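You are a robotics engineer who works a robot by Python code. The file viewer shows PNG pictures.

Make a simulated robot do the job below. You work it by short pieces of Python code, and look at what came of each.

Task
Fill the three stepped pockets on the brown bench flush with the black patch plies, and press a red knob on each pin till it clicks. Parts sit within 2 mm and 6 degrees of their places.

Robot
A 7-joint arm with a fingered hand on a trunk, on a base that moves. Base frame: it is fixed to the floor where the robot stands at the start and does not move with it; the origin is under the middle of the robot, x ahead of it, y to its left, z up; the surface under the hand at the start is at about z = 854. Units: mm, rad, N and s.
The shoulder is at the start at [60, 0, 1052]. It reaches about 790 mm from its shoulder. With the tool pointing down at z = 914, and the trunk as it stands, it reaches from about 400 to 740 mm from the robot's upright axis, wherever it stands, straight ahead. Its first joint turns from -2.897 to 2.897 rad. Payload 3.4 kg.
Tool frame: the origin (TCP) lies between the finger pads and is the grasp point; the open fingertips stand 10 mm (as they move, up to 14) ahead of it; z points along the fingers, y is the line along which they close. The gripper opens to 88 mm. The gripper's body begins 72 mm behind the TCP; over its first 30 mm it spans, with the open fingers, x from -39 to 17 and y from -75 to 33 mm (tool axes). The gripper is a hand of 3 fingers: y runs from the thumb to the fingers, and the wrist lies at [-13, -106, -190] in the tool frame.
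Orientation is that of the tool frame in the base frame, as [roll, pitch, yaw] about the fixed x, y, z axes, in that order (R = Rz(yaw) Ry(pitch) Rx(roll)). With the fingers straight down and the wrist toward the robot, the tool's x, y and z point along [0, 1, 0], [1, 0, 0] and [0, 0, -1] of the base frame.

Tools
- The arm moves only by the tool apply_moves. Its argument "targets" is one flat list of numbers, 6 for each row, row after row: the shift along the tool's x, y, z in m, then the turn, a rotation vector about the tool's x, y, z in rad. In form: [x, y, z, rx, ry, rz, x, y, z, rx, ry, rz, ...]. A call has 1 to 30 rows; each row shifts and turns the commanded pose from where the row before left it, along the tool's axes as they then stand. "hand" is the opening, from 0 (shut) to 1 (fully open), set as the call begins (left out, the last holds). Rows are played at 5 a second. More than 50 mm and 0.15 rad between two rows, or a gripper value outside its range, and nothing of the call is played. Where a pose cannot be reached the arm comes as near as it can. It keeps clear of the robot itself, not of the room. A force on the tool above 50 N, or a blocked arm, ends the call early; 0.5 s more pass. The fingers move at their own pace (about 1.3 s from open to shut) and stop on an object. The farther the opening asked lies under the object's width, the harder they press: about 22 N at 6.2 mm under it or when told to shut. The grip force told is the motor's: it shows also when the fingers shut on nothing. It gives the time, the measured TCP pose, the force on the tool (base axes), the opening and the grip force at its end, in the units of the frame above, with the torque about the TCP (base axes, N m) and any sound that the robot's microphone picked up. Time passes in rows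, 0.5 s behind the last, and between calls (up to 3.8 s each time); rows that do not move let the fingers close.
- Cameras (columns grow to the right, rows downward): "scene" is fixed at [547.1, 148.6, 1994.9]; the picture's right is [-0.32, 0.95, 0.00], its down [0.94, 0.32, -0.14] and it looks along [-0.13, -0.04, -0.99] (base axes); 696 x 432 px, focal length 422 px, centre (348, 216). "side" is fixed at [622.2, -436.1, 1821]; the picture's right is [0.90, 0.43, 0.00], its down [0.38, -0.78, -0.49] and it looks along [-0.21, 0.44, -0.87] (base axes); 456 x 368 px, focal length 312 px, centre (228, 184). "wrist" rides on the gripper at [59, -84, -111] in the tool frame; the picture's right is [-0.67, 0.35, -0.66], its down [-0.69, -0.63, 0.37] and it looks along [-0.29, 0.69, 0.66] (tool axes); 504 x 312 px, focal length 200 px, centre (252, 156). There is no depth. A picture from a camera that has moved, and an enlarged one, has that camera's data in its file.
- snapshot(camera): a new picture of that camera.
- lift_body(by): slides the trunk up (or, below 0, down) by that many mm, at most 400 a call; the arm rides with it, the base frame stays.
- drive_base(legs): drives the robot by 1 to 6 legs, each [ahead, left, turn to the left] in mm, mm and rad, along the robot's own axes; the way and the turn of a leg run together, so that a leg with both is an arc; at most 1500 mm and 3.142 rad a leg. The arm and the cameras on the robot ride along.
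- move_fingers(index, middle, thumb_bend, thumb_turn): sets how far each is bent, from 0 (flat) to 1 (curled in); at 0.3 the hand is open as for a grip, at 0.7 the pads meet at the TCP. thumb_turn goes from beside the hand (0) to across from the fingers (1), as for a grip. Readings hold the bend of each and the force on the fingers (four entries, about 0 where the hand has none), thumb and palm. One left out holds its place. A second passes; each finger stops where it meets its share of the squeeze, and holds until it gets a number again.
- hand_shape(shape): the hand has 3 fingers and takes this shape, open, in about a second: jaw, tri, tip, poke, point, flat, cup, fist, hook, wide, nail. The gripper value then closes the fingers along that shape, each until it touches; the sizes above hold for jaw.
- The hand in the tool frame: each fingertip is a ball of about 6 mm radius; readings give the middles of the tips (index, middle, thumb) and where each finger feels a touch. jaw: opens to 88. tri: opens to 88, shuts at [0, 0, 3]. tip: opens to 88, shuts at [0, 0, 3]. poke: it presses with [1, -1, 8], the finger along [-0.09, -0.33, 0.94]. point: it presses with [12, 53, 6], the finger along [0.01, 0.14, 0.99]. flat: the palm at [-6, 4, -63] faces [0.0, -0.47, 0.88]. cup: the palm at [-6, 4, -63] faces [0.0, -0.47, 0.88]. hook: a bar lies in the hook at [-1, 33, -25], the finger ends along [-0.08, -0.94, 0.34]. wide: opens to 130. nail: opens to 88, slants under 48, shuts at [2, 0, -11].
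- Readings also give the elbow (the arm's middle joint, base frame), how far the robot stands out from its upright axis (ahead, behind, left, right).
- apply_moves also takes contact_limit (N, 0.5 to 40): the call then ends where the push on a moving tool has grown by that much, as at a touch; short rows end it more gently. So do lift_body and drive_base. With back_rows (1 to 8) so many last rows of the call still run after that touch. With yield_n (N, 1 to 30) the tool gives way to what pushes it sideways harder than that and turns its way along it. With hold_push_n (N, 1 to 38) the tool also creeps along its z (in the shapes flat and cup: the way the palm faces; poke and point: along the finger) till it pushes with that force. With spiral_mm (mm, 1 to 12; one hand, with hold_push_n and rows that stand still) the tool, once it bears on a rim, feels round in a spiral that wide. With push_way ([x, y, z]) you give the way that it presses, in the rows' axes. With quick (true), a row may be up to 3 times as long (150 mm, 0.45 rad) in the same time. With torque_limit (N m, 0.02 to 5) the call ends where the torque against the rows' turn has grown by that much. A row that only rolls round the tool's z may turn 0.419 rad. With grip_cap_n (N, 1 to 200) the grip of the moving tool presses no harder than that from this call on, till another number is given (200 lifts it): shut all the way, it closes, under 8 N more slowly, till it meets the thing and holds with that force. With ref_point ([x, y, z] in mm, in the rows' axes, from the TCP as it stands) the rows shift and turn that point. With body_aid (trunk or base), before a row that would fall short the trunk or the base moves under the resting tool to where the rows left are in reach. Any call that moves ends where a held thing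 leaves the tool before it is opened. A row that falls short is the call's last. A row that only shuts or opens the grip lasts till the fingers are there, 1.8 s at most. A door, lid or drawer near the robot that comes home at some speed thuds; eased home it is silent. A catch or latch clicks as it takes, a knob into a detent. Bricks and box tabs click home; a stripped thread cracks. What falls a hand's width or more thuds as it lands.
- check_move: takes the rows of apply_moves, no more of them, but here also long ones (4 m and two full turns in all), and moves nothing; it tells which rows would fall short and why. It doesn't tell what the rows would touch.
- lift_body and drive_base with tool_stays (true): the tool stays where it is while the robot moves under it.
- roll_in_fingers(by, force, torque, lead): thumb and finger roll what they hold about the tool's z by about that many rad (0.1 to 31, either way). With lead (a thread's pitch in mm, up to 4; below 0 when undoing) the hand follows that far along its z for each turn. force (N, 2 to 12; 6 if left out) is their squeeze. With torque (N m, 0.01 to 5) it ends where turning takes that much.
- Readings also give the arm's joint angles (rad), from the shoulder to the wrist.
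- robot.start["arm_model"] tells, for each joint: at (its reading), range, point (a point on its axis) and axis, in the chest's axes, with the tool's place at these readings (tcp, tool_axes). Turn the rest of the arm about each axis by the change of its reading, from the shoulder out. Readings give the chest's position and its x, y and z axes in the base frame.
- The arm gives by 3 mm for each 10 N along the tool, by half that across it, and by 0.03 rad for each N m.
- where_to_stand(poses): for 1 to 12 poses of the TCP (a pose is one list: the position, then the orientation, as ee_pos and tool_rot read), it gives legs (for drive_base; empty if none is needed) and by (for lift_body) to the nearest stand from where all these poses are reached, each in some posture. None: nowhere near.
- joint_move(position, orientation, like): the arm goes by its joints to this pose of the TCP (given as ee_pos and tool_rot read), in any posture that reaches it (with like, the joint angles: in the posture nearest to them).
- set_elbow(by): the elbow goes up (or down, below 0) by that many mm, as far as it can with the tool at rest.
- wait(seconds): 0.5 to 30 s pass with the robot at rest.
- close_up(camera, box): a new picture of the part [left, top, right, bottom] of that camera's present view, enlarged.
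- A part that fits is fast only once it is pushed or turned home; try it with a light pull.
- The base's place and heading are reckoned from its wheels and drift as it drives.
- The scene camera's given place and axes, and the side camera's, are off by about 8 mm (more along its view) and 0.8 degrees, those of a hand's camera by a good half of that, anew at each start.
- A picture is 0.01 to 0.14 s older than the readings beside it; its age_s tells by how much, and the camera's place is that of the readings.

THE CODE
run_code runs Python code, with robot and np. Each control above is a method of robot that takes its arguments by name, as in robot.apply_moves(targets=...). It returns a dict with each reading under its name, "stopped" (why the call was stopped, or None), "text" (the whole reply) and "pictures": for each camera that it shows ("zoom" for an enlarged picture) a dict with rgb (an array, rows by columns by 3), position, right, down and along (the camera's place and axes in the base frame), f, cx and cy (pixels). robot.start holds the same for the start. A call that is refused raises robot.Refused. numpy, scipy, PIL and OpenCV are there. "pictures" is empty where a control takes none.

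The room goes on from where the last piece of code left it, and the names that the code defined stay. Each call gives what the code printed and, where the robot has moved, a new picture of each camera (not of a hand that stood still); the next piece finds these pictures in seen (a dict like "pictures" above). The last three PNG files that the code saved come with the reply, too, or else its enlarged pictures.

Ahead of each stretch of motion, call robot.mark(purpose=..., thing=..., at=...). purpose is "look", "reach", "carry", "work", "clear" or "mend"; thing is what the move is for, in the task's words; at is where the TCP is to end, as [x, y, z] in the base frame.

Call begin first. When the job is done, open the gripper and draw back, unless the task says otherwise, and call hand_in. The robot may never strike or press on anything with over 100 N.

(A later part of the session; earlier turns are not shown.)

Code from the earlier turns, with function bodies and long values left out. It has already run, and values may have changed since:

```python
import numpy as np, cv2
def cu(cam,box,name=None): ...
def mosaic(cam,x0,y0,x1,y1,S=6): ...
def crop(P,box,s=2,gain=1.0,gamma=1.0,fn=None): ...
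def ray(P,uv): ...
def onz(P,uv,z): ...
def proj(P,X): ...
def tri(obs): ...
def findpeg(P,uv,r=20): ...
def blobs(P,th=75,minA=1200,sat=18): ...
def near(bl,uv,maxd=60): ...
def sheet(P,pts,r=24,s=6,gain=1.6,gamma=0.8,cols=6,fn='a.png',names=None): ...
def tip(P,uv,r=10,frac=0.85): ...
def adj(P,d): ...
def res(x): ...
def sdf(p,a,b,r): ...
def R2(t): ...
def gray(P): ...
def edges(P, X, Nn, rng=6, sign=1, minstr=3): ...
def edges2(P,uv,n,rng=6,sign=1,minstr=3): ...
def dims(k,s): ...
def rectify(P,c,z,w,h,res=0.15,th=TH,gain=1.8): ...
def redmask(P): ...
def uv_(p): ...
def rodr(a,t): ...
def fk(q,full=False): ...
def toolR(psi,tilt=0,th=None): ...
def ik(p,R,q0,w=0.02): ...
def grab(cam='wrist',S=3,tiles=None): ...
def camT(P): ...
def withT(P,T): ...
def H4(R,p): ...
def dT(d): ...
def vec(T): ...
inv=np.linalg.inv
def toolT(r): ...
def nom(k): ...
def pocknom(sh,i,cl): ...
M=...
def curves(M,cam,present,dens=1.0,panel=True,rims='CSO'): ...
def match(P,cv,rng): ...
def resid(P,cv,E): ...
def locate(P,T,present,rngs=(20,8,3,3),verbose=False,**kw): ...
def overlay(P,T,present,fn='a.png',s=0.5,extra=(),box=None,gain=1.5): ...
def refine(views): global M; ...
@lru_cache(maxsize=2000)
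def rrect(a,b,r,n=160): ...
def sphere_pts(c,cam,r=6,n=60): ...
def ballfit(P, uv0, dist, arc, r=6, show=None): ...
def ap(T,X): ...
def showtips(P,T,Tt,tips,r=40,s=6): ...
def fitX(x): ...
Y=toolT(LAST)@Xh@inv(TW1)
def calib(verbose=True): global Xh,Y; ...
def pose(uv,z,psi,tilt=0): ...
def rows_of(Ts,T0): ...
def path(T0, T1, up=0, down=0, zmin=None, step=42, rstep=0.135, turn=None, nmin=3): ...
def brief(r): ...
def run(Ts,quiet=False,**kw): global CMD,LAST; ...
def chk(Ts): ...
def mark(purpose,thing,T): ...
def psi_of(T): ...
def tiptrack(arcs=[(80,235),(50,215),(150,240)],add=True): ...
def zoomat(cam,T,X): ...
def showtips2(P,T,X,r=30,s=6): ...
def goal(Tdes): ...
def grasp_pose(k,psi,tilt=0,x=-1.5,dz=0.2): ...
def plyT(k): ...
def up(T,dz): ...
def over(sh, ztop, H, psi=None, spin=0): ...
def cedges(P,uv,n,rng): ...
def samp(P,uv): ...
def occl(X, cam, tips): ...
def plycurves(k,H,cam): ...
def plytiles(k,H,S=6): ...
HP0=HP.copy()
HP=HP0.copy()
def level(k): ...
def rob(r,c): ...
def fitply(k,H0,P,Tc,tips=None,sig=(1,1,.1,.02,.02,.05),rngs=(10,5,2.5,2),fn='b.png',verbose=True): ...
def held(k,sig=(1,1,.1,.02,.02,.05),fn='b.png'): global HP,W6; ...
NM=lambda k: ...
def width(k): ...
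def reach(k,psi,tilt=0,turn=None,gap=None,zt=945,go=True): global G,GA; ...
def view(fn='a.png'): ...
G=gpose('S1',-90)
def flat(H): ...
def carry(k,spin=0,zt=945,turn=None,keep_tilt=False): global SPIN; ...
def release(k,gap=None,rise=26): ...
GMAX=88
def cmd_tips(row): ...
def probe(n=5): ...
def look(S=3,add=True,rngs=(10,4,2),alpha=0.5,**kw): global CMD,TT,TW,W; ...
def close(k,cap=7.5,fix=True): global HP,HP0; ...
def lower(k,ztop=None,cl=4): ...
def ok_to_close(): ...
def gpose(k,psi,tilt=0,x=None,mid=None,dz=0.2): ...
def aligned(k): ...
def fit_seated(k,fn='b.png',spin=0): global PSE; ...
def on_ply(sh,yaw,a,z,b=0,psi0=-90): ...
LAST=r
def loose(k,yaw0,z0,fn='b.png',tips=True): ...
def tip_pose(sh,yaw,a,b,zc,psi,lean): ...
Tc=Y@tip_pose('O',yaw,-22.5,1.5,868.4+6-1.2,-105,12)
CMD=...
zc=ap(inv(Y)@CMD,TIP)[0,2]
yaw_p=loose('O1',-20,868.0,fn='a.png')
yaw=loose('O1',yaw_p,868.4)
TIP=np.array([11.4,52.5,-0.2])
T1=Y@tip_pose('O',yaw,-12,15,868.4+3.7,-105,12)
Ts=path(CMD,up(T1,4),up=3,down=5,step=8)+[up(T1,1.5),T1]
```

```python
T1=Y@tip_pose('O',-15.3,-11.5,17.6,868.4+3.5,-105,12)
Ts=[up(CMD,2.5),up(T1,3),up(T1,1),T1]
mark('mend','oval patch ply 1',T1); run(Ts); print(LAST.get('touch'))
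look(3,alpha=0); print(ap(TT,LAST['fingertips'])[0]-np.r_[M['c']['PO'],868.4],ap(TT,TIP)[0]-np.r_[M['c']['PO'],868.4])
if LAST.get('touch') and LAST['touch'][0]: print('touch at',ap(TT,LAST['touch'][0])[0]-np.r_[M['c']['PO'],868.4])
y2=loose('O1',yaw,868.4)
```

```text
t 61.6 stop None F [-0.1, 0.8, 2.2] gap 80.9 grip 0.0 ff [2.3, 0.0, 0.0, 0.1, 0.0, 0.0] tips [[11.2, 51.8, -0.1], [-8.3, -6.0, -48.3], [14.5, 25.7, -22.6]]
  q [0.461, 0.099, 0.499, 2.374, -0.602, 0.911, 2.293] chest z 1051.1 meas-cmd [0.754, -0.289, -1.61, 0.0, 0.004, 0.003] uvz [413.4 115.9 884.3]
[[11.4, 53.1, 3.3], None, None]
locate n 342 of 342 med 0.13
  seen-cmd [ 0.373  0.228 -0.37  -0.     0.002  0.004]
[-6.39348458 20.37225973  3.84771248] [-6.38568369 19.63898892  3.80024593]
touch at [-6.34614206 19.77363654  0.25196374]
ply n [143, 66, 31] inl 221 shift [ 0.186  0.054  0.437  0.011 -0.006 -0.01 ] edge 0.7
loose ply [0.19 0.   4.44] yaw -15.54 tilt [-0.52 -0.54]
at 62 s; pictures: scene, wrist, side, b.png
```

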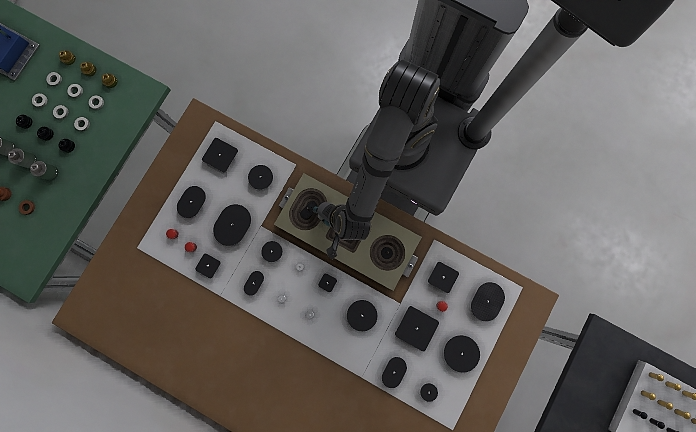

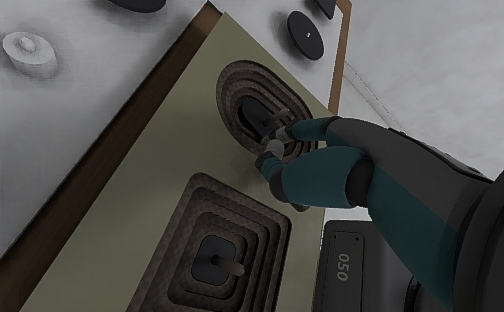

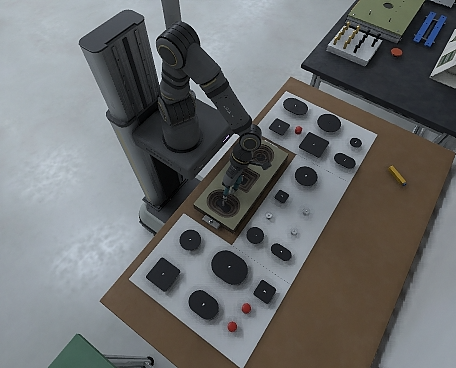

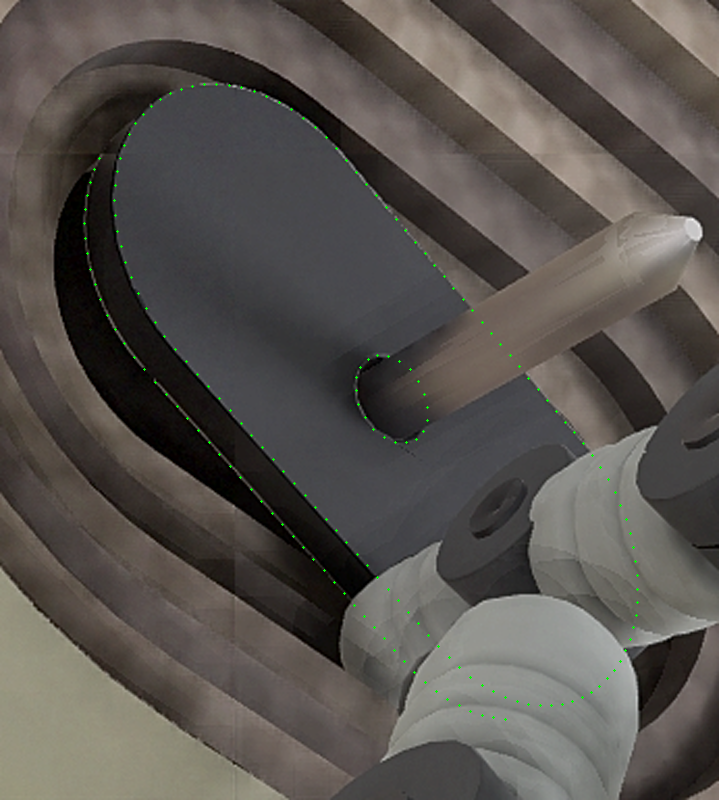

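```python
ang=[-13.5,-11,-8.5,-6,-4,-2.5,-1,0.5,2,3.5]
Ts=[Y@tip_pose('O',a,-11.5,17.6-0.7*(i+1)/len(ang),868.4+3.5-0.8*min(1,(i+1)/4),-105+(a+15.3)*0.5,12) for i,a in enumerate(ang)]
mark('mend','oval patch ply 1',Ts[-1]); run(Ts,contact_limit=8); print(LAST.get('touch'))
look(3,alpha=0); print(ap(TT,LAST['fingertips'])[0]-np.r_[M['c']['PO'],868.4])
fit_seated('O1')
```

```text
t 64.3 stop None F [0.3, -1.3, 0.9] gap 80.9 grip 0.0 ff [1.2, 0.1, 0.0, 0.1, 0.0, 0.0] tips [[11.2, 51.8, -0.1], [-8.3, -6.0, -48.3], [14.5, 25.7, -22.6]]
  q [0.473, 0.014, 0.49, 2.471, -0.623, 0.817, 2.143] chest z 1051.0 meas-cmd [-0.518, 0.541, 0.698, -0.001, -0.004, 0.003] uvz [397.4 111.6 881. ]
[[11.0, 49.3, 2.4], None, None]
locate n 332 of 333 med 0.15
  seen-cmd [-0.016  0.05   0.371 -0.001 -0.005  0.003]
[-12.7700373   16.91336598   2.38051388]
at 64 s; pictures: scene, wrist, side, b.png
```

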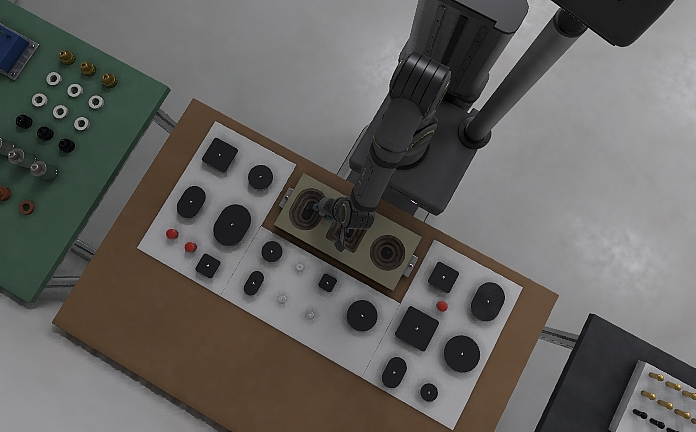

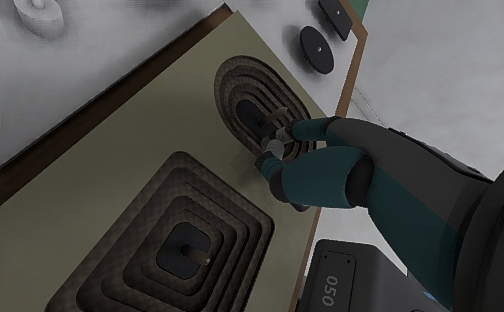

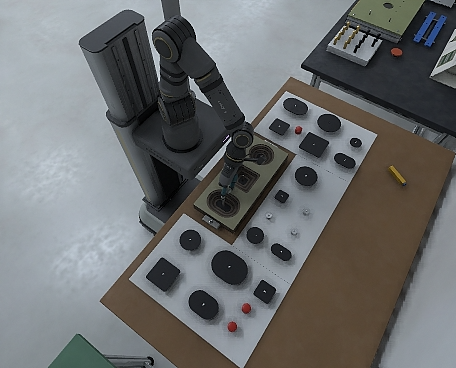

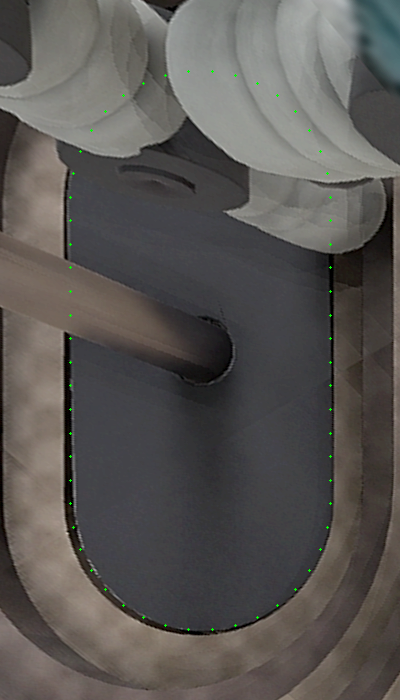

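```python
T1=Y@pose((440,125),935,-90)
Ts=[up(CMD,5),up(CMD,16)]; Ts+=path(Ts[-1],T1,up=35,down=3,step=25)
mark('clear','oval patch ply 1',T1); chk(Ts); run(Ts)
mark('reach',NM('S2'),Y@gpose('S2',-90))
r=robot.hand_shape(shape='jaw'); LAST=r; brief(r)
look(3)
if reach('S2',-90) and ok_to_close():
    close('S2'); held('S2',sig=(1,1,.4,.02,.02,.05))
```

```text
6 rows: every row is in reach
fingertips at the last pose, as now bent (base frame): [[455.0, 0.0, 932.0], [446.0, 60.0, 980.0], [462.0, 25.0, 955.0]]
t 66.0 stop None F [0.3, -0.2, -0.1] gap 0.0 grip 0.1 ff [0.0, 0.0, 0.1, 0.0, 0.0, 0.1] tips [[12.1, 52.2, 0.0], [-6.9, -5.9, -48.8], [14.5, 25.7, -22.6]]
  q [0.386, 0.051, 0.59, 2.285, -0.752, 1.101, 2.215] chest z 1051.0 meas-cmd [0.008, -1.018, 0.651, 0.005, -0.005, 0.002] uvz [440.  126.  934.3]
t 66.9 stop None F [-0.3, -0.1, 0.4] gap 79.5 grip 0.1 ff [0.1, 0.0, 0.0, 0.1, 0.0, 0.0] tips [[6.0, 50.0, 2.1], [-8.6, 43.9, 4.4], [1.9, -45.6, 3.7]]
  q [0.386, 0.051, 0.59, 2.286, -0.752, 1.1, 2.215] chest z 1051.0 meas-cmd [-0.008, -1.117, 0.751, 0.005, -0.004, 0.002] uvz [440.  126.1 934.2]
locate n 526 of 527 med 0.13
  seen-cmd [-0.357 -0.249  0.793  0.004 -0.003  0.001]
10 rows: every row is in reach
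fingertips at the last pose, as now bent (base frame): [[580.0, 41.0, 871.0], [566.0, 43.0, 870.0], [591.0, 140.0, 872.0]]
t 72.5 stop None F [-0.4, 0.5, 0.3] gap 53.2 grip 0.1 ff [0.0, 0.0, 0.0, 0.0, 0.0, 0.0] tips [[5.2, 31.7, 2.9], [-8.5, 31.4, 3.0], [-0.1, -33.4, 2.8]]
  q [0.154, 0.675, 0.543, 1.709, -0.983, 1.304, 2.395] chest z 1051.4 meas-cmd [0.998, -0.698, 0.295, 0.005, -0.004, 0.002] uvz [563.9 183.7 875.3]
locate n 406 of 421 med 0.13
  seen-cmd [ 1.475  0.213  0.235  0.004 -0.004  0.002]
off grasp [ 1.535  0.287  0.226  0.004 -0.004  0.003] tips z [872.3 872.3 872.7]
t 74.5 stop None F [1.2, -0.5, 0.2] gap 34.7 grip 7.4 ff [4.2, 2.9, 0.1, 0.0, 6.6, 0.1] tips [[5.2, 23.1, 2.8], [-8.7, 22.8, 2.9], [-0.4, -26.1, 3.0]]
  q [0.155, 0.67, 0.543, 1.717, -0.983, 1.3, 2.398] chest z 1051.4 meas-cmd [0.183, 0.147, 1.199, 0.003, -0.002, 0.001] uvz [562.4 183.  874.5]
locate n 396 of 412 med 0.13
  seen-cmd [ 4.840e-01  5.280e-01  1.184e+00  2.000e-03 -2.000e-03  1.000e-03]
HP [-0.74 -0.92 -0.01] touch [[4.8, 19.1, 2.9], [-8.7, 18.4, 3.3], [-0.5, -20.9, 3.0]]
ply n [110, 73, 31] inl 176 shift [-0.157  0.401 -0.306  0.    -0.019 -0.021] edge 0.11
ply in table: off pin [144.98  20.41] top z 874.21 yaw -1.18 tilt [-1.08 -0.01] touch [[4.8, 19.1, 2.9], [-8.7, 18.4, 3.3], [-0.5, -20.9, 3.0]]
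at 74 s; pictures: scene, wrist, side, b.png
```

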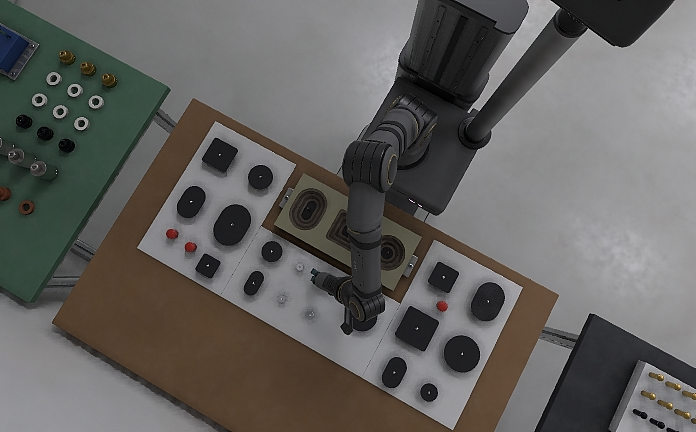

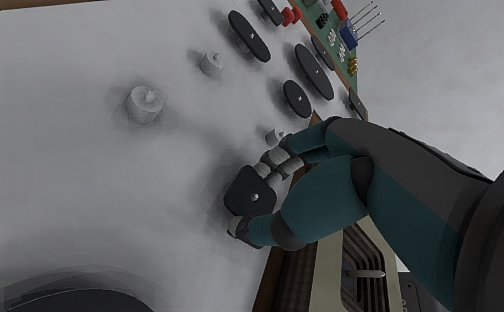

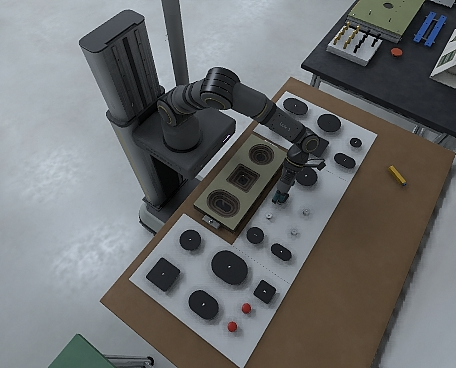

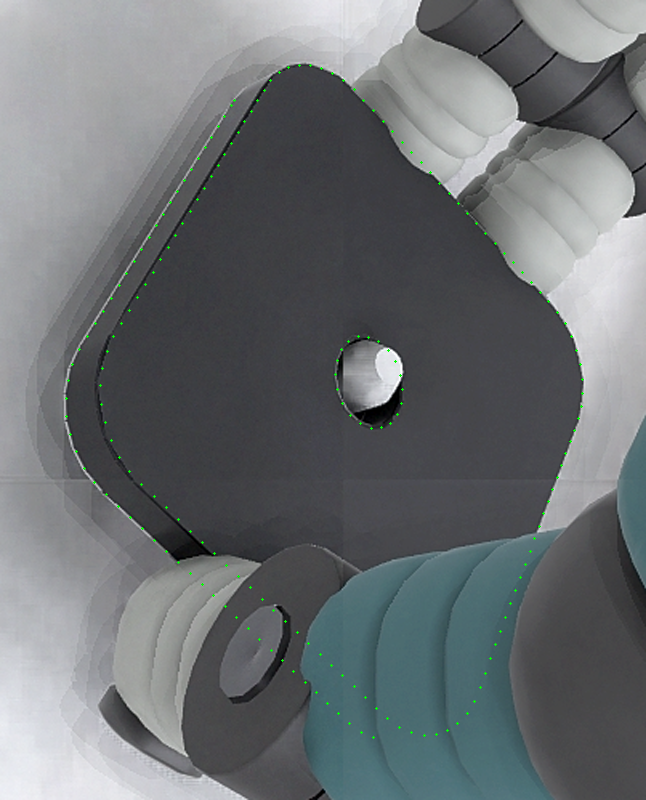

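```python
def lower(k,ztop=None,cl=4):
    i=int(k[1]); zc=level(k)+(12.3 if i<5 else 11.3 if i==5 else 7.3)
    H=flat(HP); ztop=ztop or zc+(2.9-H[2,3])
    Ta=Y@over(k[0],907.5,H,spin=SPIN); Tb=Y@over(k[0],ztop,H,spin=SPIN)
    n=int(np.ceil(np.linalg.norm(Ta[:3,3]-Tb[:3,3])/5))
    Ts=[Ta]+[up(Tb,(Ta[2,3]-Tb[2,3])*(1-(i+1)/n)) for i in range(n)]
    mark('carry',NM(k),Tb); run(Ts,contact_limit=cl)
    look(3,alpha=0); held(k,sig=(1,1,.4,.02,.02,.05)); print('tips z above ply level',(ap(TT,LAST['fingertips'])[:,2]-level(k)).round(1))
if carry('S2') and aligned('S2'): lower('S2')
```

```text
9 rows: every row is in reach
fingertips at the last pose, as now bent (base frame): [[438.0, 70.0, 906.0], [424.0, 72.0, 906.0], [440.0, 119.0, 906.0]]
t 76.8 stop None F [-0.1, 0.4, 0.3] gap 34.5 grip 7.4 ff [4.0, 2.6, 0.1, 0.0, 6.7, 0.0] tips [[5.2, 23.1, 2.8], [-8.7, 22.8, 2.9], [-0.4, -26.1, 3.0]]
  q [0.302, 0.07, 0.654, 2.363, -0.747, 1.096, 2.375] chest z 1051.4 meas-cmd [-0.621, -0.208, 2.222, 0.001, 0.003, -0.0] uvz [417.1 162.4 909.6]
locate n 500 of 506 med 0.13
  seen-cmd [ 0.099  0.298  0.864 -0.     0.002 -0.   ]
ply n [142, 72, 30] inl 173 shift [ 0.155  0.084  0.116  0.006 -0.001  0.005] edge 0.51
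ply in table: off pin [ 0.3  -0.23] top z 910.81 yaw 0.26 tilt [-1.46 -0.1 ] touch [[5.3, 19.5, 2.7], [-9.4, 18.3, 2.6], [0.0, -20.8, 3.0]]
t 78.7 stop None F [0.6, -0.9, 0.4] gap 34.9 grip 7.7 ff [4.6, 3.0, 0.0, 0.0, 7.4, 0.2] tips [[5.2, 23.1, 2.8], [-8.7, 22.8, 2.9], [-0.4, -25.3, 1.9]]
  q [0.276, 0.175, 0.639, 2.379, -0.838, 1.065, 2.501] chest z 1051.4 meas-cmd [-0.263, 0.813, -0.423, 0.001, 0.001, 0.001] uvz [417.3 161.3 884. ]
locate n 447 of 453 med 0.13
  seen-cmd [-0.707  0.157 -0.153 -0.001  0.002  0.001]
ply n [146, 74, 23] inl 202 shift [ 0.215  0.011  0.309  0.002 -0.001 -0.004] edge 0.82
ply in table: off pin [-0.53 -0.14] top z 883.86 yaw -0.31 tilt [-1.59 -0.13] touch [[5.2, 18.6, 2.7], [-8.4, 18.7, 3.2], [-0.1, -20.7, 1.4]]
tips z above ply level [12.6 12.4 13.4]
at 79 s; pictures: scene, wrist, side, b.png
```

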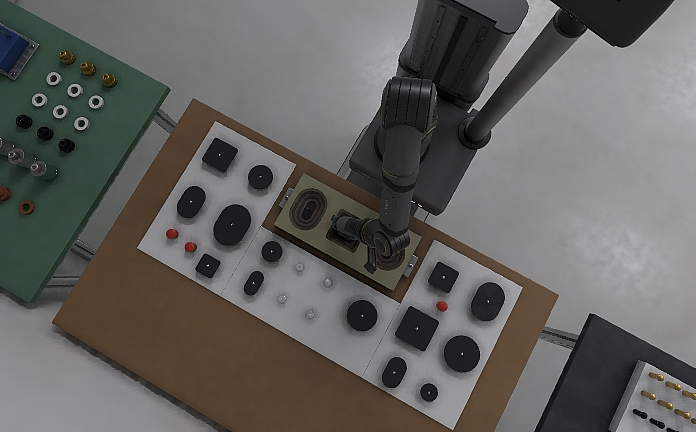

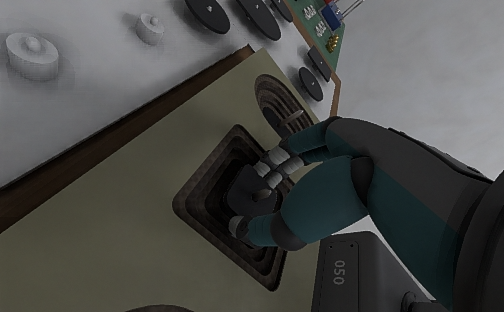

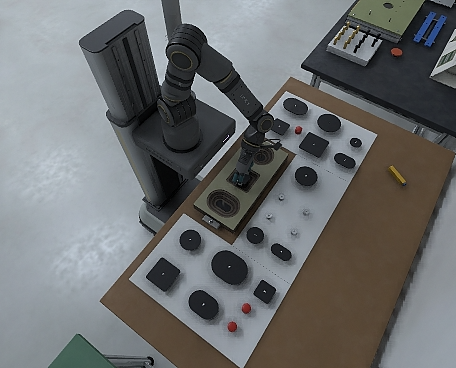

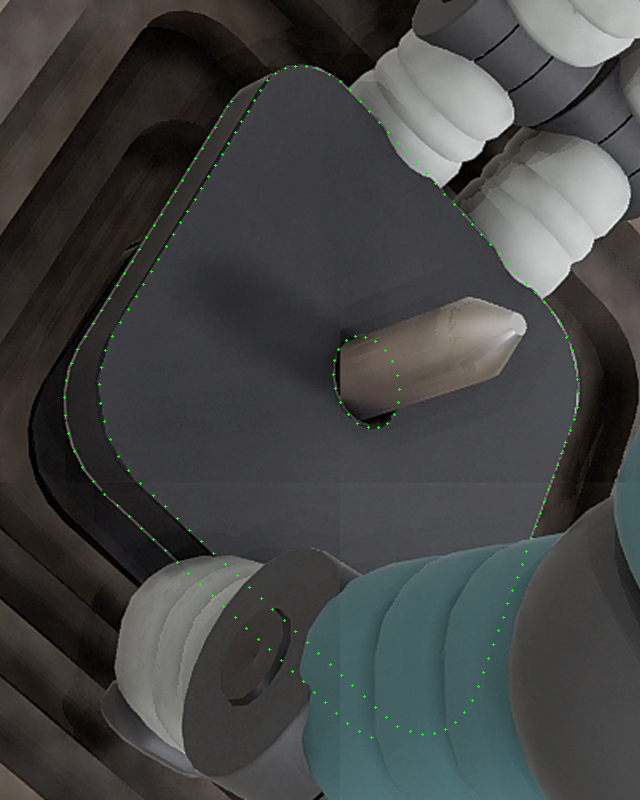

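```python
mark('clear',NM('S2'),CMD)
run([CMD]*2,hand=0,grip_cap_n=2)
look(3,alpha=0,add=False); held('S2',sig=(1,1,.6,.03,.03,.05))
```

```text
t 79.7 stop None F [-0.1, -0.4, 0.4] gap 36.0 grip 1.2 ff [1.5, 1.3, 0.0, 0.1, 2.7, 0.0] tips [[5.2, 23.1, 2.8], [-8.7, 22.8, 2.9], [-0.2, -26.8, 3.6]]
  q [0.278, 0.176, 0.639, 2.379, -0.84, 1.065, 2.501] chest z 1051.4 meas-cmd [-0.106, 1.194, -0.323, 0.001, 0.001, 0.001] uvz [417.4 161.  883.9]
locate n 446 of 449 med 0.13
  seen-cmd [-0.528  0.538 -0.023 -0.001  0.002  0.002]
ply n [162, 72, 21] inl 213 shift [ 0.027  0.688  0.289 -0.002  0.01   0.009] edge 0.52
ply in table: off pin [-0.32  0.17] top z 884.02 yaw 0.22 tilt [-1.03 -0.01] touch [[4.7, 18.4, 3.1], [-8.4, 18.3, 2.7], [-0.3, -20.9, 2.8]]
at 80 s; pictures: scene, wrist, side, b.png
```

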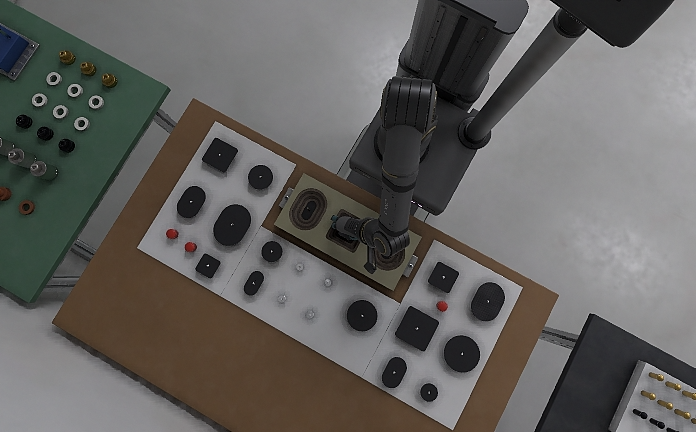

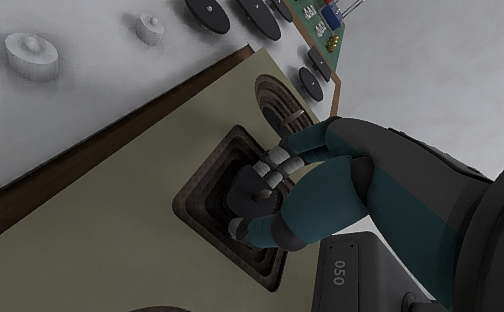

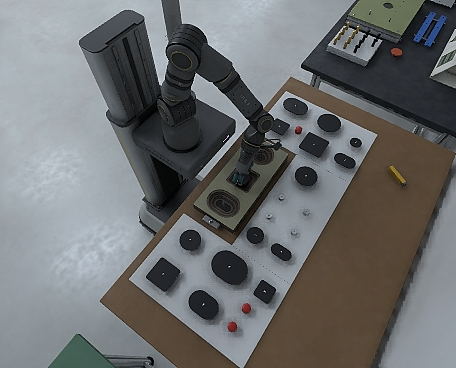

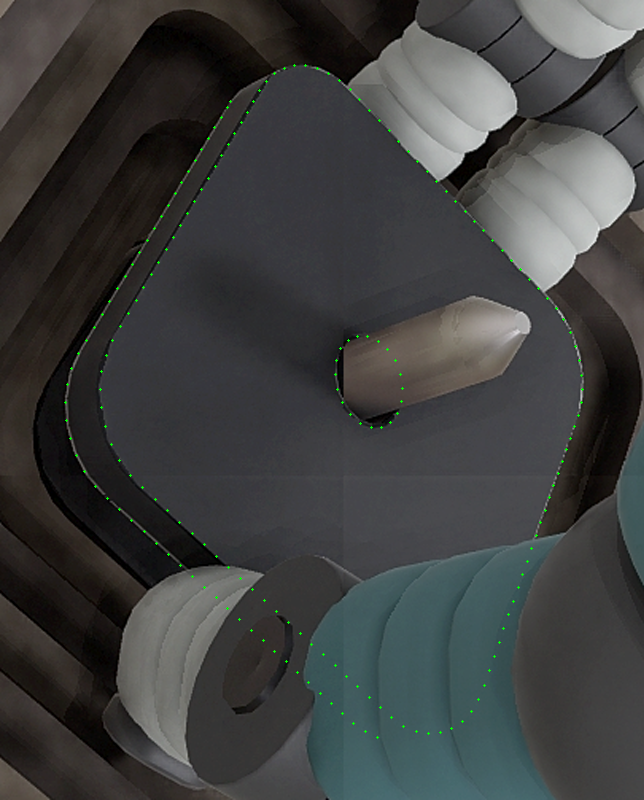

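```python
run([CMD],hand=(width('S2')+7)/88)
look(3,alpha=0,add=False); fit_seated('S2'); y=loose('S2',0,level('S2'),fn='a.png')
```

```text
t 81.1 stop None F [-0.3, 1.3, 0.7] gap 45.6 grip 0.1 ff [0.7, 0.9, 0.1, 0.0, 1.0, 0.0] tips [[5.4, 29.1, 3.5], [-9.1, 29.2, 2.5], [0.2, -29.9, 3.6]]
  q [0.278, 0.175, 0.639, 2.379, -0.838, 1.065, 2.501] chest z 1051.4 meas-cmd [-0.135, 0.996, -0.623, -0.002, 0.003, 0.001] uvz [417.4 161.1 884.2]
locate n 452 of 459 med 0.13
  seen-cmd [-0.633  0.321 -0.262 -0.001  0.003  0.002]
ply n [112, 6, 13] inl 109 shift [ 0.398  0.157  0.363 -0.012  0.012  0.003] edge 0.82
loose ply [0.4  0.16 0.36] yaw 0.18 tilt [0.67 0.7 ]
at 81 s; pictures: scene, wrist, side, b.png, a.png
```

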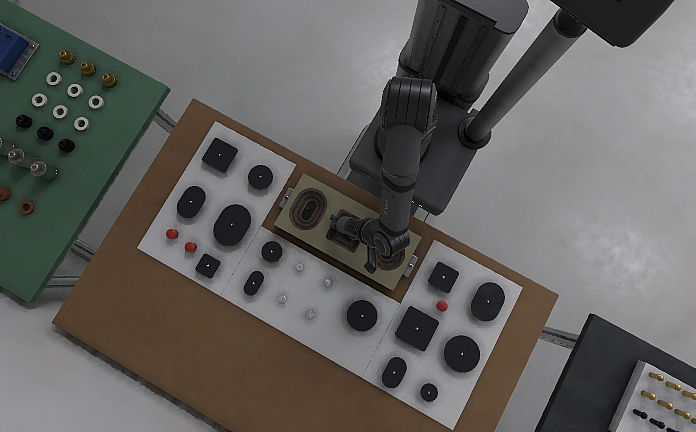

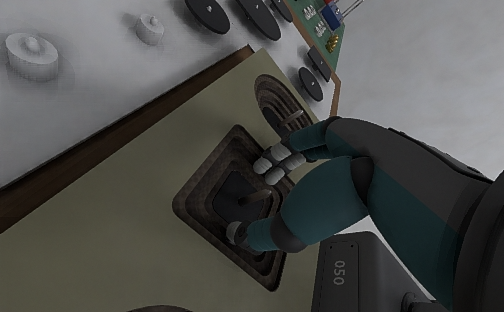

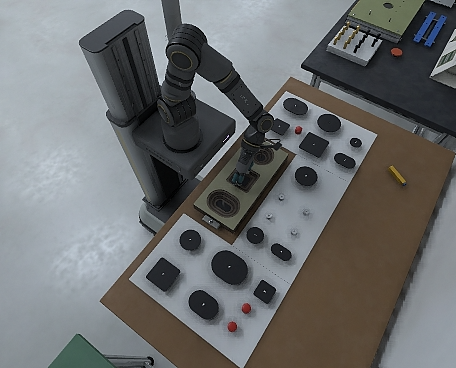

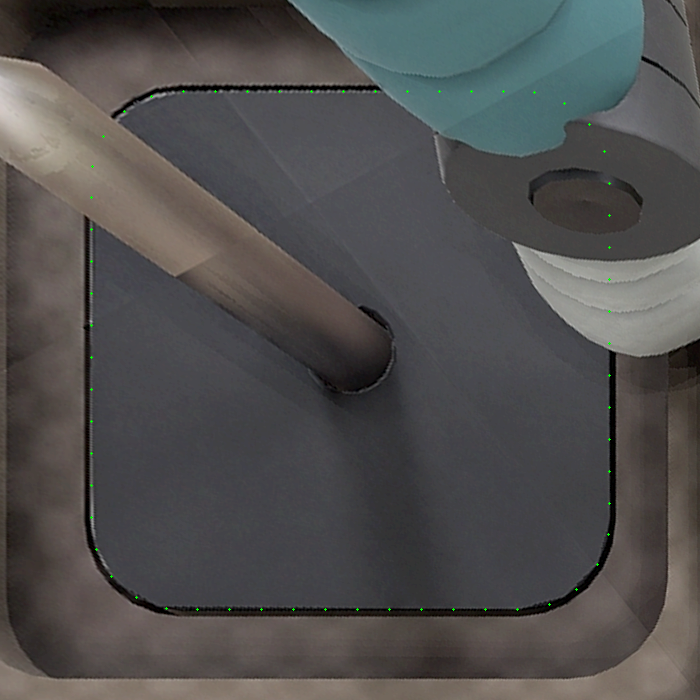

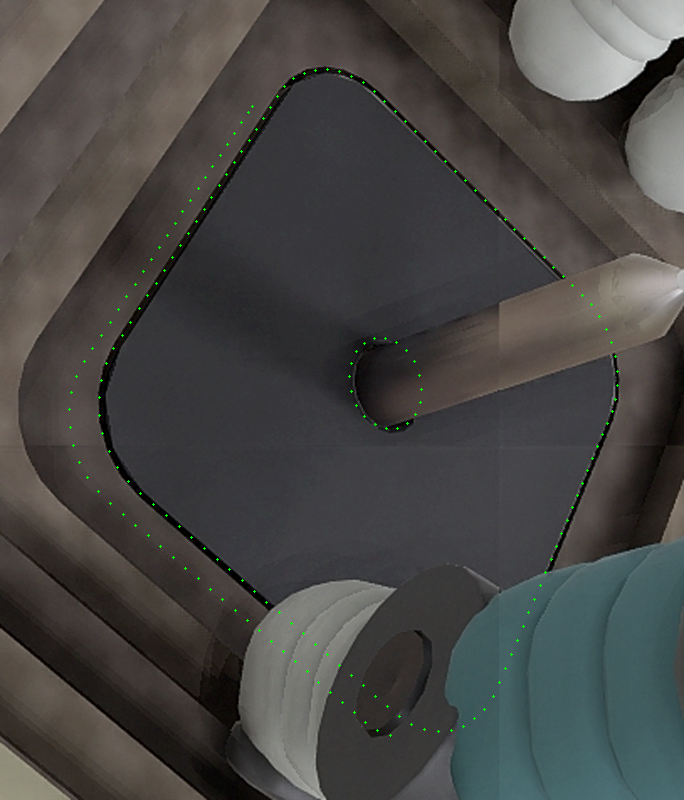

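```python
def rise_rows(z=915):
    dz=z-(inv(Y)@CMD)[2,3]
    if dz<2: return []
    return [up(CMD,dz*f) for f in ((0.3,1) if dz<34 else (0.2,0.55,1))]
def reach(k,psi,tilt=0,turn=None,gap=None,zt=945,go=True,x=None):
    global G,GA
    GA=(k,psi,tilt); G=gpose(k,psi,tilt,x=x); T1=Y@G; Th=up(T1,24)
    Ts=rise_rows(); g=gap or min(GMAX,width(k)+13)
    if gap!=-1 and Ts and g>LAST['finger_gap']+1.5 and go:
        mark('clear','patch ply just laid',Ts[-1]); run(Ts,quiet=True); Ts=[]
    T0=Ts[-1] if Ts else CMD; z0=(inv(Y)@T0)[2,3]
    Ts+=path(T0,Th,up=max(zt+4-z0,5),down=zt-G[2,3]-24,turn=turn)+[up(T1,12),up(T1,4),T1]
    c=chk(Ts)
    if not go or 'every row is in reach' not in c['text']: print(np.array([(inv(Y)@T)[:3,3] for T in Ts]).round()); return False
    mark('reach',NM(k),T1)
    run(Ts,**({} if gap==-1 else dict(hand=g/GMAX)))
    look(3)
    print('off grasp',vec(inv(G)@TT).round(3),'tips z',ap(TT,LAST['fingertips'])[:,2].round(1))
    return not LAST['stopped']
def close(k,cap=7.5,fix=True):
    global HP,HP0
    d=vec(inv(TT)@G)
    if not fix or (np.abs(d[:3])<[1.5,0.9,0.7]).all(): Ts=[CMD]
    else: Ts=[CMD@dT(np.r_[0.8*d[:3],0,0,0])]*6
    run(Ts,hand=0,grip_cap_n=cap)
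    if sum(LAST['finger forces'])<cap*1.2: run([CMD]*2)
    look(3,add=False,alpha=0)
    HP=inv(TT)@plyT(k); HP0=HP.copy(); print('HP',HP[:3,3].round(2),'touch',LAST.get('touch'))
def chk(Ts):
    r=robot.check_move(targets=[float(v) for v in rows_of(Ts,CMD).ravel()]); print(len(Ts),'rows:',r['text'].split('fingertips at')[0].strip()); return r
def gripped(k):
    t=LAST.get('touch'); return t is not None and all(x is not None for x in t) and abs(LAST['finger_gap']-(width(k)-5.5))<4
def pick(k,psi,**kw):
    if reach(k,psi,**kw) and ok_to_close():
        close(k); held(k,sig=(1,1,.4,.02,.02,.05),fn='a.png'); return gripped(k)
    return False
def ease(k):
    mark('clear',NM(k),CMD); run([CMD]*2,hand=0,grip_cap_n=2)
    look(3,alpha=0,add=False); held(k,sig=(1,1,.6,.03,.03,.05))
def letgo(k,extra=6.5):
    mark('clear',NM(k),CMD); run([CMD],hand=min(1,(width(k)+extra)/GMAX))
    look(3,alpha=0.3,add=False); fit_seated(k,fn='c.png')
def lower(k,ztop=None,cl=4):
    i=int(k[1]); zc=level(k)+(12.5 if i<5 else 11.5 if i==5 else 7.5)
    H=flat(HP); ztop=ztop or zc+(2.9-H[2,3])
    Ta=Y@over(k[0],907.5,H,spin=SPIN); Tb=Y@over(k[0],ztop,H,spin=SPIN)
    n=int(np.ceil(np.linalg.norm(Ta[:3,3]-Tb[:3,3])/5))
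    Ts=[Ta]+[up(Tb,(Ta[2,3]-Tb[2,3])*(1-(i+1)/n)) for i in range(n)]
    mark('carry',NM(k),Tb); run(Ts,contact_limit=cl)
    look(3,alpha=0); held(k,sig=(1,1,.4,.02,.02,.05)); print('tips z above ply level',(ap(TT,LAST['fingertips'])[:,2]-level(k)).round(1))
    return not LAST['stopped']
if pick('O2',-90,gap=-1) and carry('O2') and aligned('O2') and lower('O2'): ease('O2')
```

```text
15 rows: every row is in reach
t 85.3 stop None F [0.3, -0.4, 0.2] gap 47.4 grip 0.0 ff [0.0, 0.0, 0.0, 0.0, 0.0, 0.0] tips [[5.4, 29.1, 3.5], [-9.1, 29.2, 2.5], [0.2, -29.9, 3.6]]
  q [0.353, 0.927, 0.422, 1.218, -1.075, 1.23, 1.948] chest z 1052.6 meas-cmd [-1.959, -0.518, -1.153, -0.006, -0.003, -0.001] uvz [656.2  13.4 876.7]
locate n 168 of 168 med 0.14
  seen-cmd [-1.039e+00 -3.140e-01 -7.090e-01 -4.000e-03 -1.000e-03 -1.000e-03]
off grasp [-1.    -0.324 -0.66  -0.004 -0.001 -0.001] tips z [872.8 873.8 872.5]
t 86.5 stop None F [0.2, 0.4, -0.4] gap 34.0 grip 7.8 ff [3.9, 2.4, 0.1, 0.1, 6.6, 0.0] tips [[5.2, 22.0, 3.7], [-8.7, 23.4, 3.2], [0.0, -23.9, 2.4]]
  q [0.353, 0.927, 0.422, 1.218, -1.075, 1.23, 1.948] chest z 1052.6 meas-cmd [-1.555, -0.443, -0.699, -0.003, -0.002, -0.001] uvz [656.1  13.5 876.6]
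locate n 153 of 161 med 0.19
  seen-cmd [-0.636 -0.225 -0.444  0.    -0.     0.   ]
HP [ 0.12 -0.11  1.8 ] touch [[4.4, 18.2, 2.2], [-9.0, 18.0, 2.4], [0.3, -20.4, 1.9]]
ply n [106, 55, 34] inl 169 shift [ 0.307  0.114  0.087  0.018  0.014 -0.018] edge 0.54
ply in table: off pin [240.66 -30.04] top z 874.6 yaw -1.05 tilt [ 0.78 -1.02] touch [[4.4, 18.2, 2.2], [-9.0, 18.0, 2.4], [0.3, -20.4, 1.9]]
11 rows: every row is in reach
t 90.1 stop None F [0.1, 0.3, 0.2] gap 31.6 grip 7.8 ff [4.8, 2.2, 0.0, 0.1, 7.1, 0.0] tips [[5.2, 20.8, 2.7], [-8.5, 21.9, 4.3], [-0.2, -24.7, 2.9]]
  q [0.583, 0.01, 0.492, 2.417, -0.906, 0.871, 2.114] chest z 1052.9 meas-cmd [-0.133, -0.406, 0.043, 0.001, -0.004, 0.005] uvz [416.3  43.7 913.2]
locate n 405 of 406 med 0.15
  seen-cmd [-0.022  0.341  0.455 -0.001 -0.004  0.005]
ply n [120, 46, 37] inl 169 shift [-0.551  0.875 -0.264 -0.01  -0.015  0.002] edge 0.51
ply in table: off pin [-0.55  0.51] top z 910.8 yaw -0.22 tilt [ 0.09 -0.5 ] touch [[5.8, 17.8, 3.0], [-8.8, 18.3, 2.9], [-1.3, -19.9, 3.0]]
t 92.1 stop None F [0.0, -0.4, -1.6] gap 30.5 grip 7.9 ff [4.8, 2.3, 0.0, 0.1, 7.2, 0.0] tips [[4.2, 21.6, 4.8], [-8.5, 21.9, 4.3], [-0.2, -23.5, 3.5]]
  q [0.569, 0.112, 0.48, 2.438, -1.04, 0.829, 2.265] chest z 1052.1 meas-cmd [0.018, -0.154, 0.138, 0.002, 0.003, -0.004] uvz [417.   42.5 883.7]
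locate n 325 of 327 med 0.15
  seen-cmd [-0.538  0.282  0.043  0.001  0.003 -0.003]
ply n [134, 54, 26] inl 199 shift [ 0.735  0.4    0.311 -0.002 -0.004  0.005] edge 0.91
ply in table: off pin [0.18 0.1 ] top z 882.14 yaw 0.41 tilt [-0.55 -0.49] touch [[4.7, 18.5, 3.7], [-9.1, 17.6, 4.1], [-0.4, -20.8, 2.7]]
tips z above ply level [10.6 11.  11.9]
t 93.0 stop None F [-0.3, 0.2, -0.8] gap 33.7 grip 2.1 ff [1.9, 1.0, 0.0, 0.0, 2.7, 0.0] tips [[4.7, 22.2, 2.8], [-8.7, 22.4, 3.1], [0.5, -24.9, 2.6]]
  q [0.569, 0.112, 0.48, 2.44, -1.042, 0.829, 2.265] chest z 1052.1 meas-cmd [-0.095, -0.239, 0.338, 0.002, 0.002, -0.004] uvz [416.8  42.6 883.5]
locate n 324 of 325 med 0.15
  seen-cmd [-0.698  0.233  0.271  0.001  0.003 -0.003]
ply n [129, 55, 26] inl 189 shift [ 0.073  0.243  0.49  -0.005 -0.02  -0.005] edge 0.68
ply in table: off pin [0.08 0.38] top z 882.41 yaw 0.15 tilt [-1.69 -0.23] touch [[4.5, 18.4, 2.4], [-8.9, 16.9, 2.9], [-0.2, -20.0, 2.7]]
at 93 s; pictures: scene, wrist, side, a.png, b.png
```

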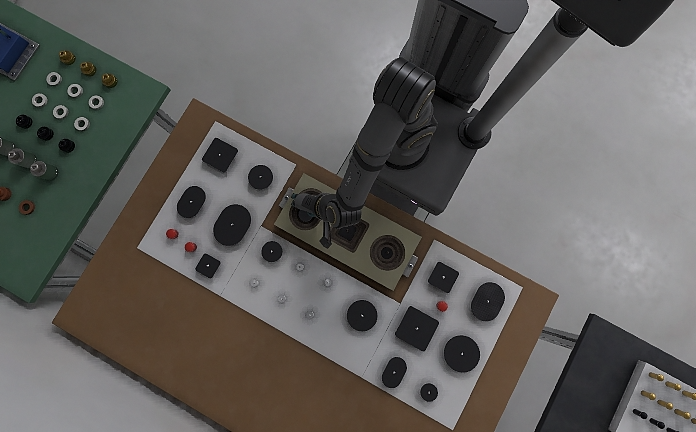

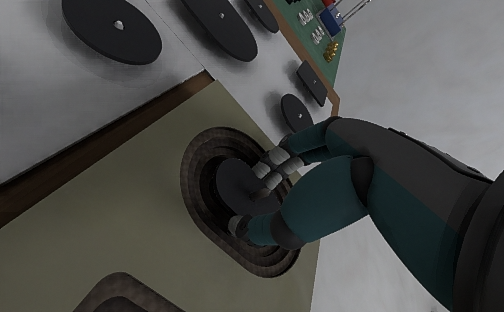

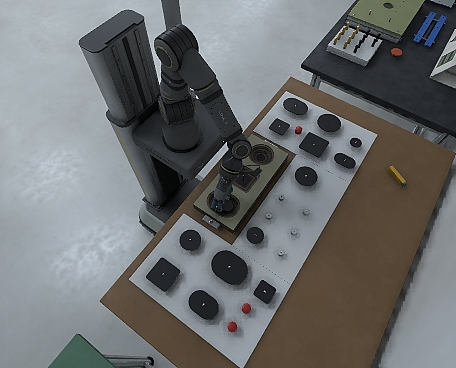

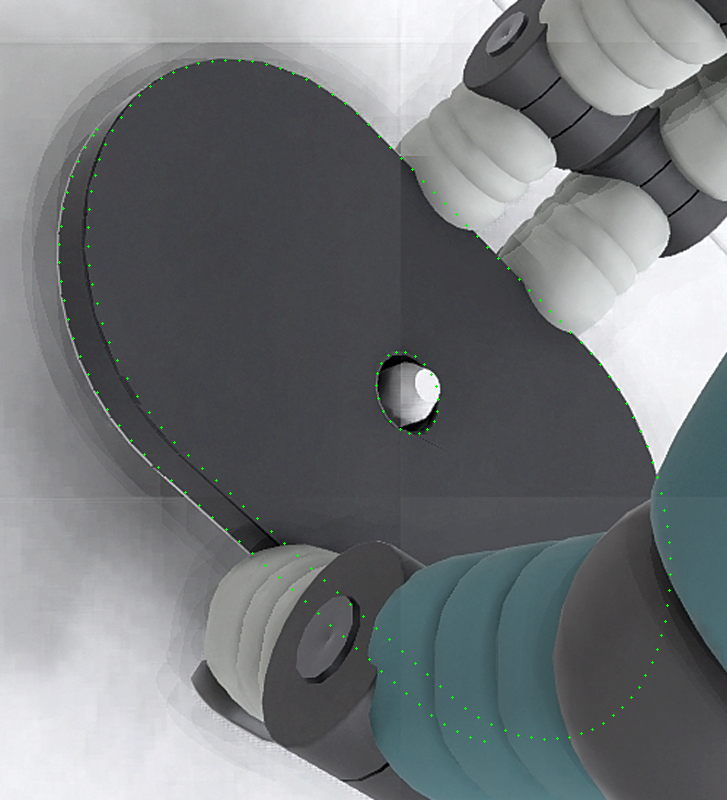

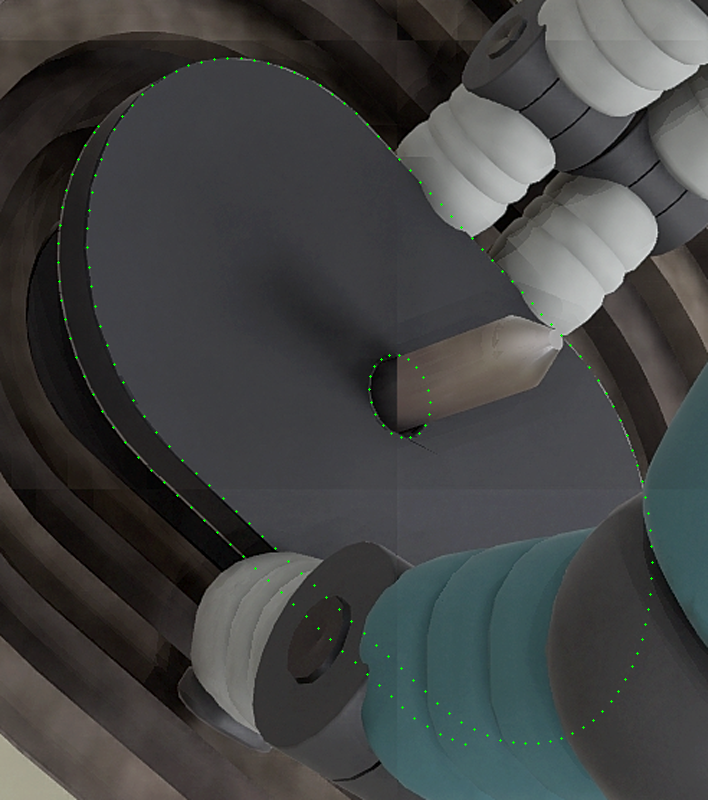

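```python
letgo('O2')
```

```text
t 94.4 stop None F [0.0, -0.6, 0.4] gap 43.0 grip 0.0 ff [0.0, 1.1, 0.0, 0.0, 1.2, 0.1] tips [[4.9, 27.3, 3.3], [-8.2, 27.4, 2.9], [-0.5, -27.6, 3.3]]
  q [0.569, 0.112, 0.48, 2.44, -1.04, 0.829, 2.265] chest z 1052.1 meas-cmd [-0.109, -0.338, 0.038, 0.002, 0.003, -0.004] uvz [416.8  42.7 883.8]
locate n 320 of 323 med 0.14
  seen-cmd [-0.622  0.093  0.009  0.001  0.003 -0.003]
at 94 s; pictures: scene, wrist, side, c.png
```

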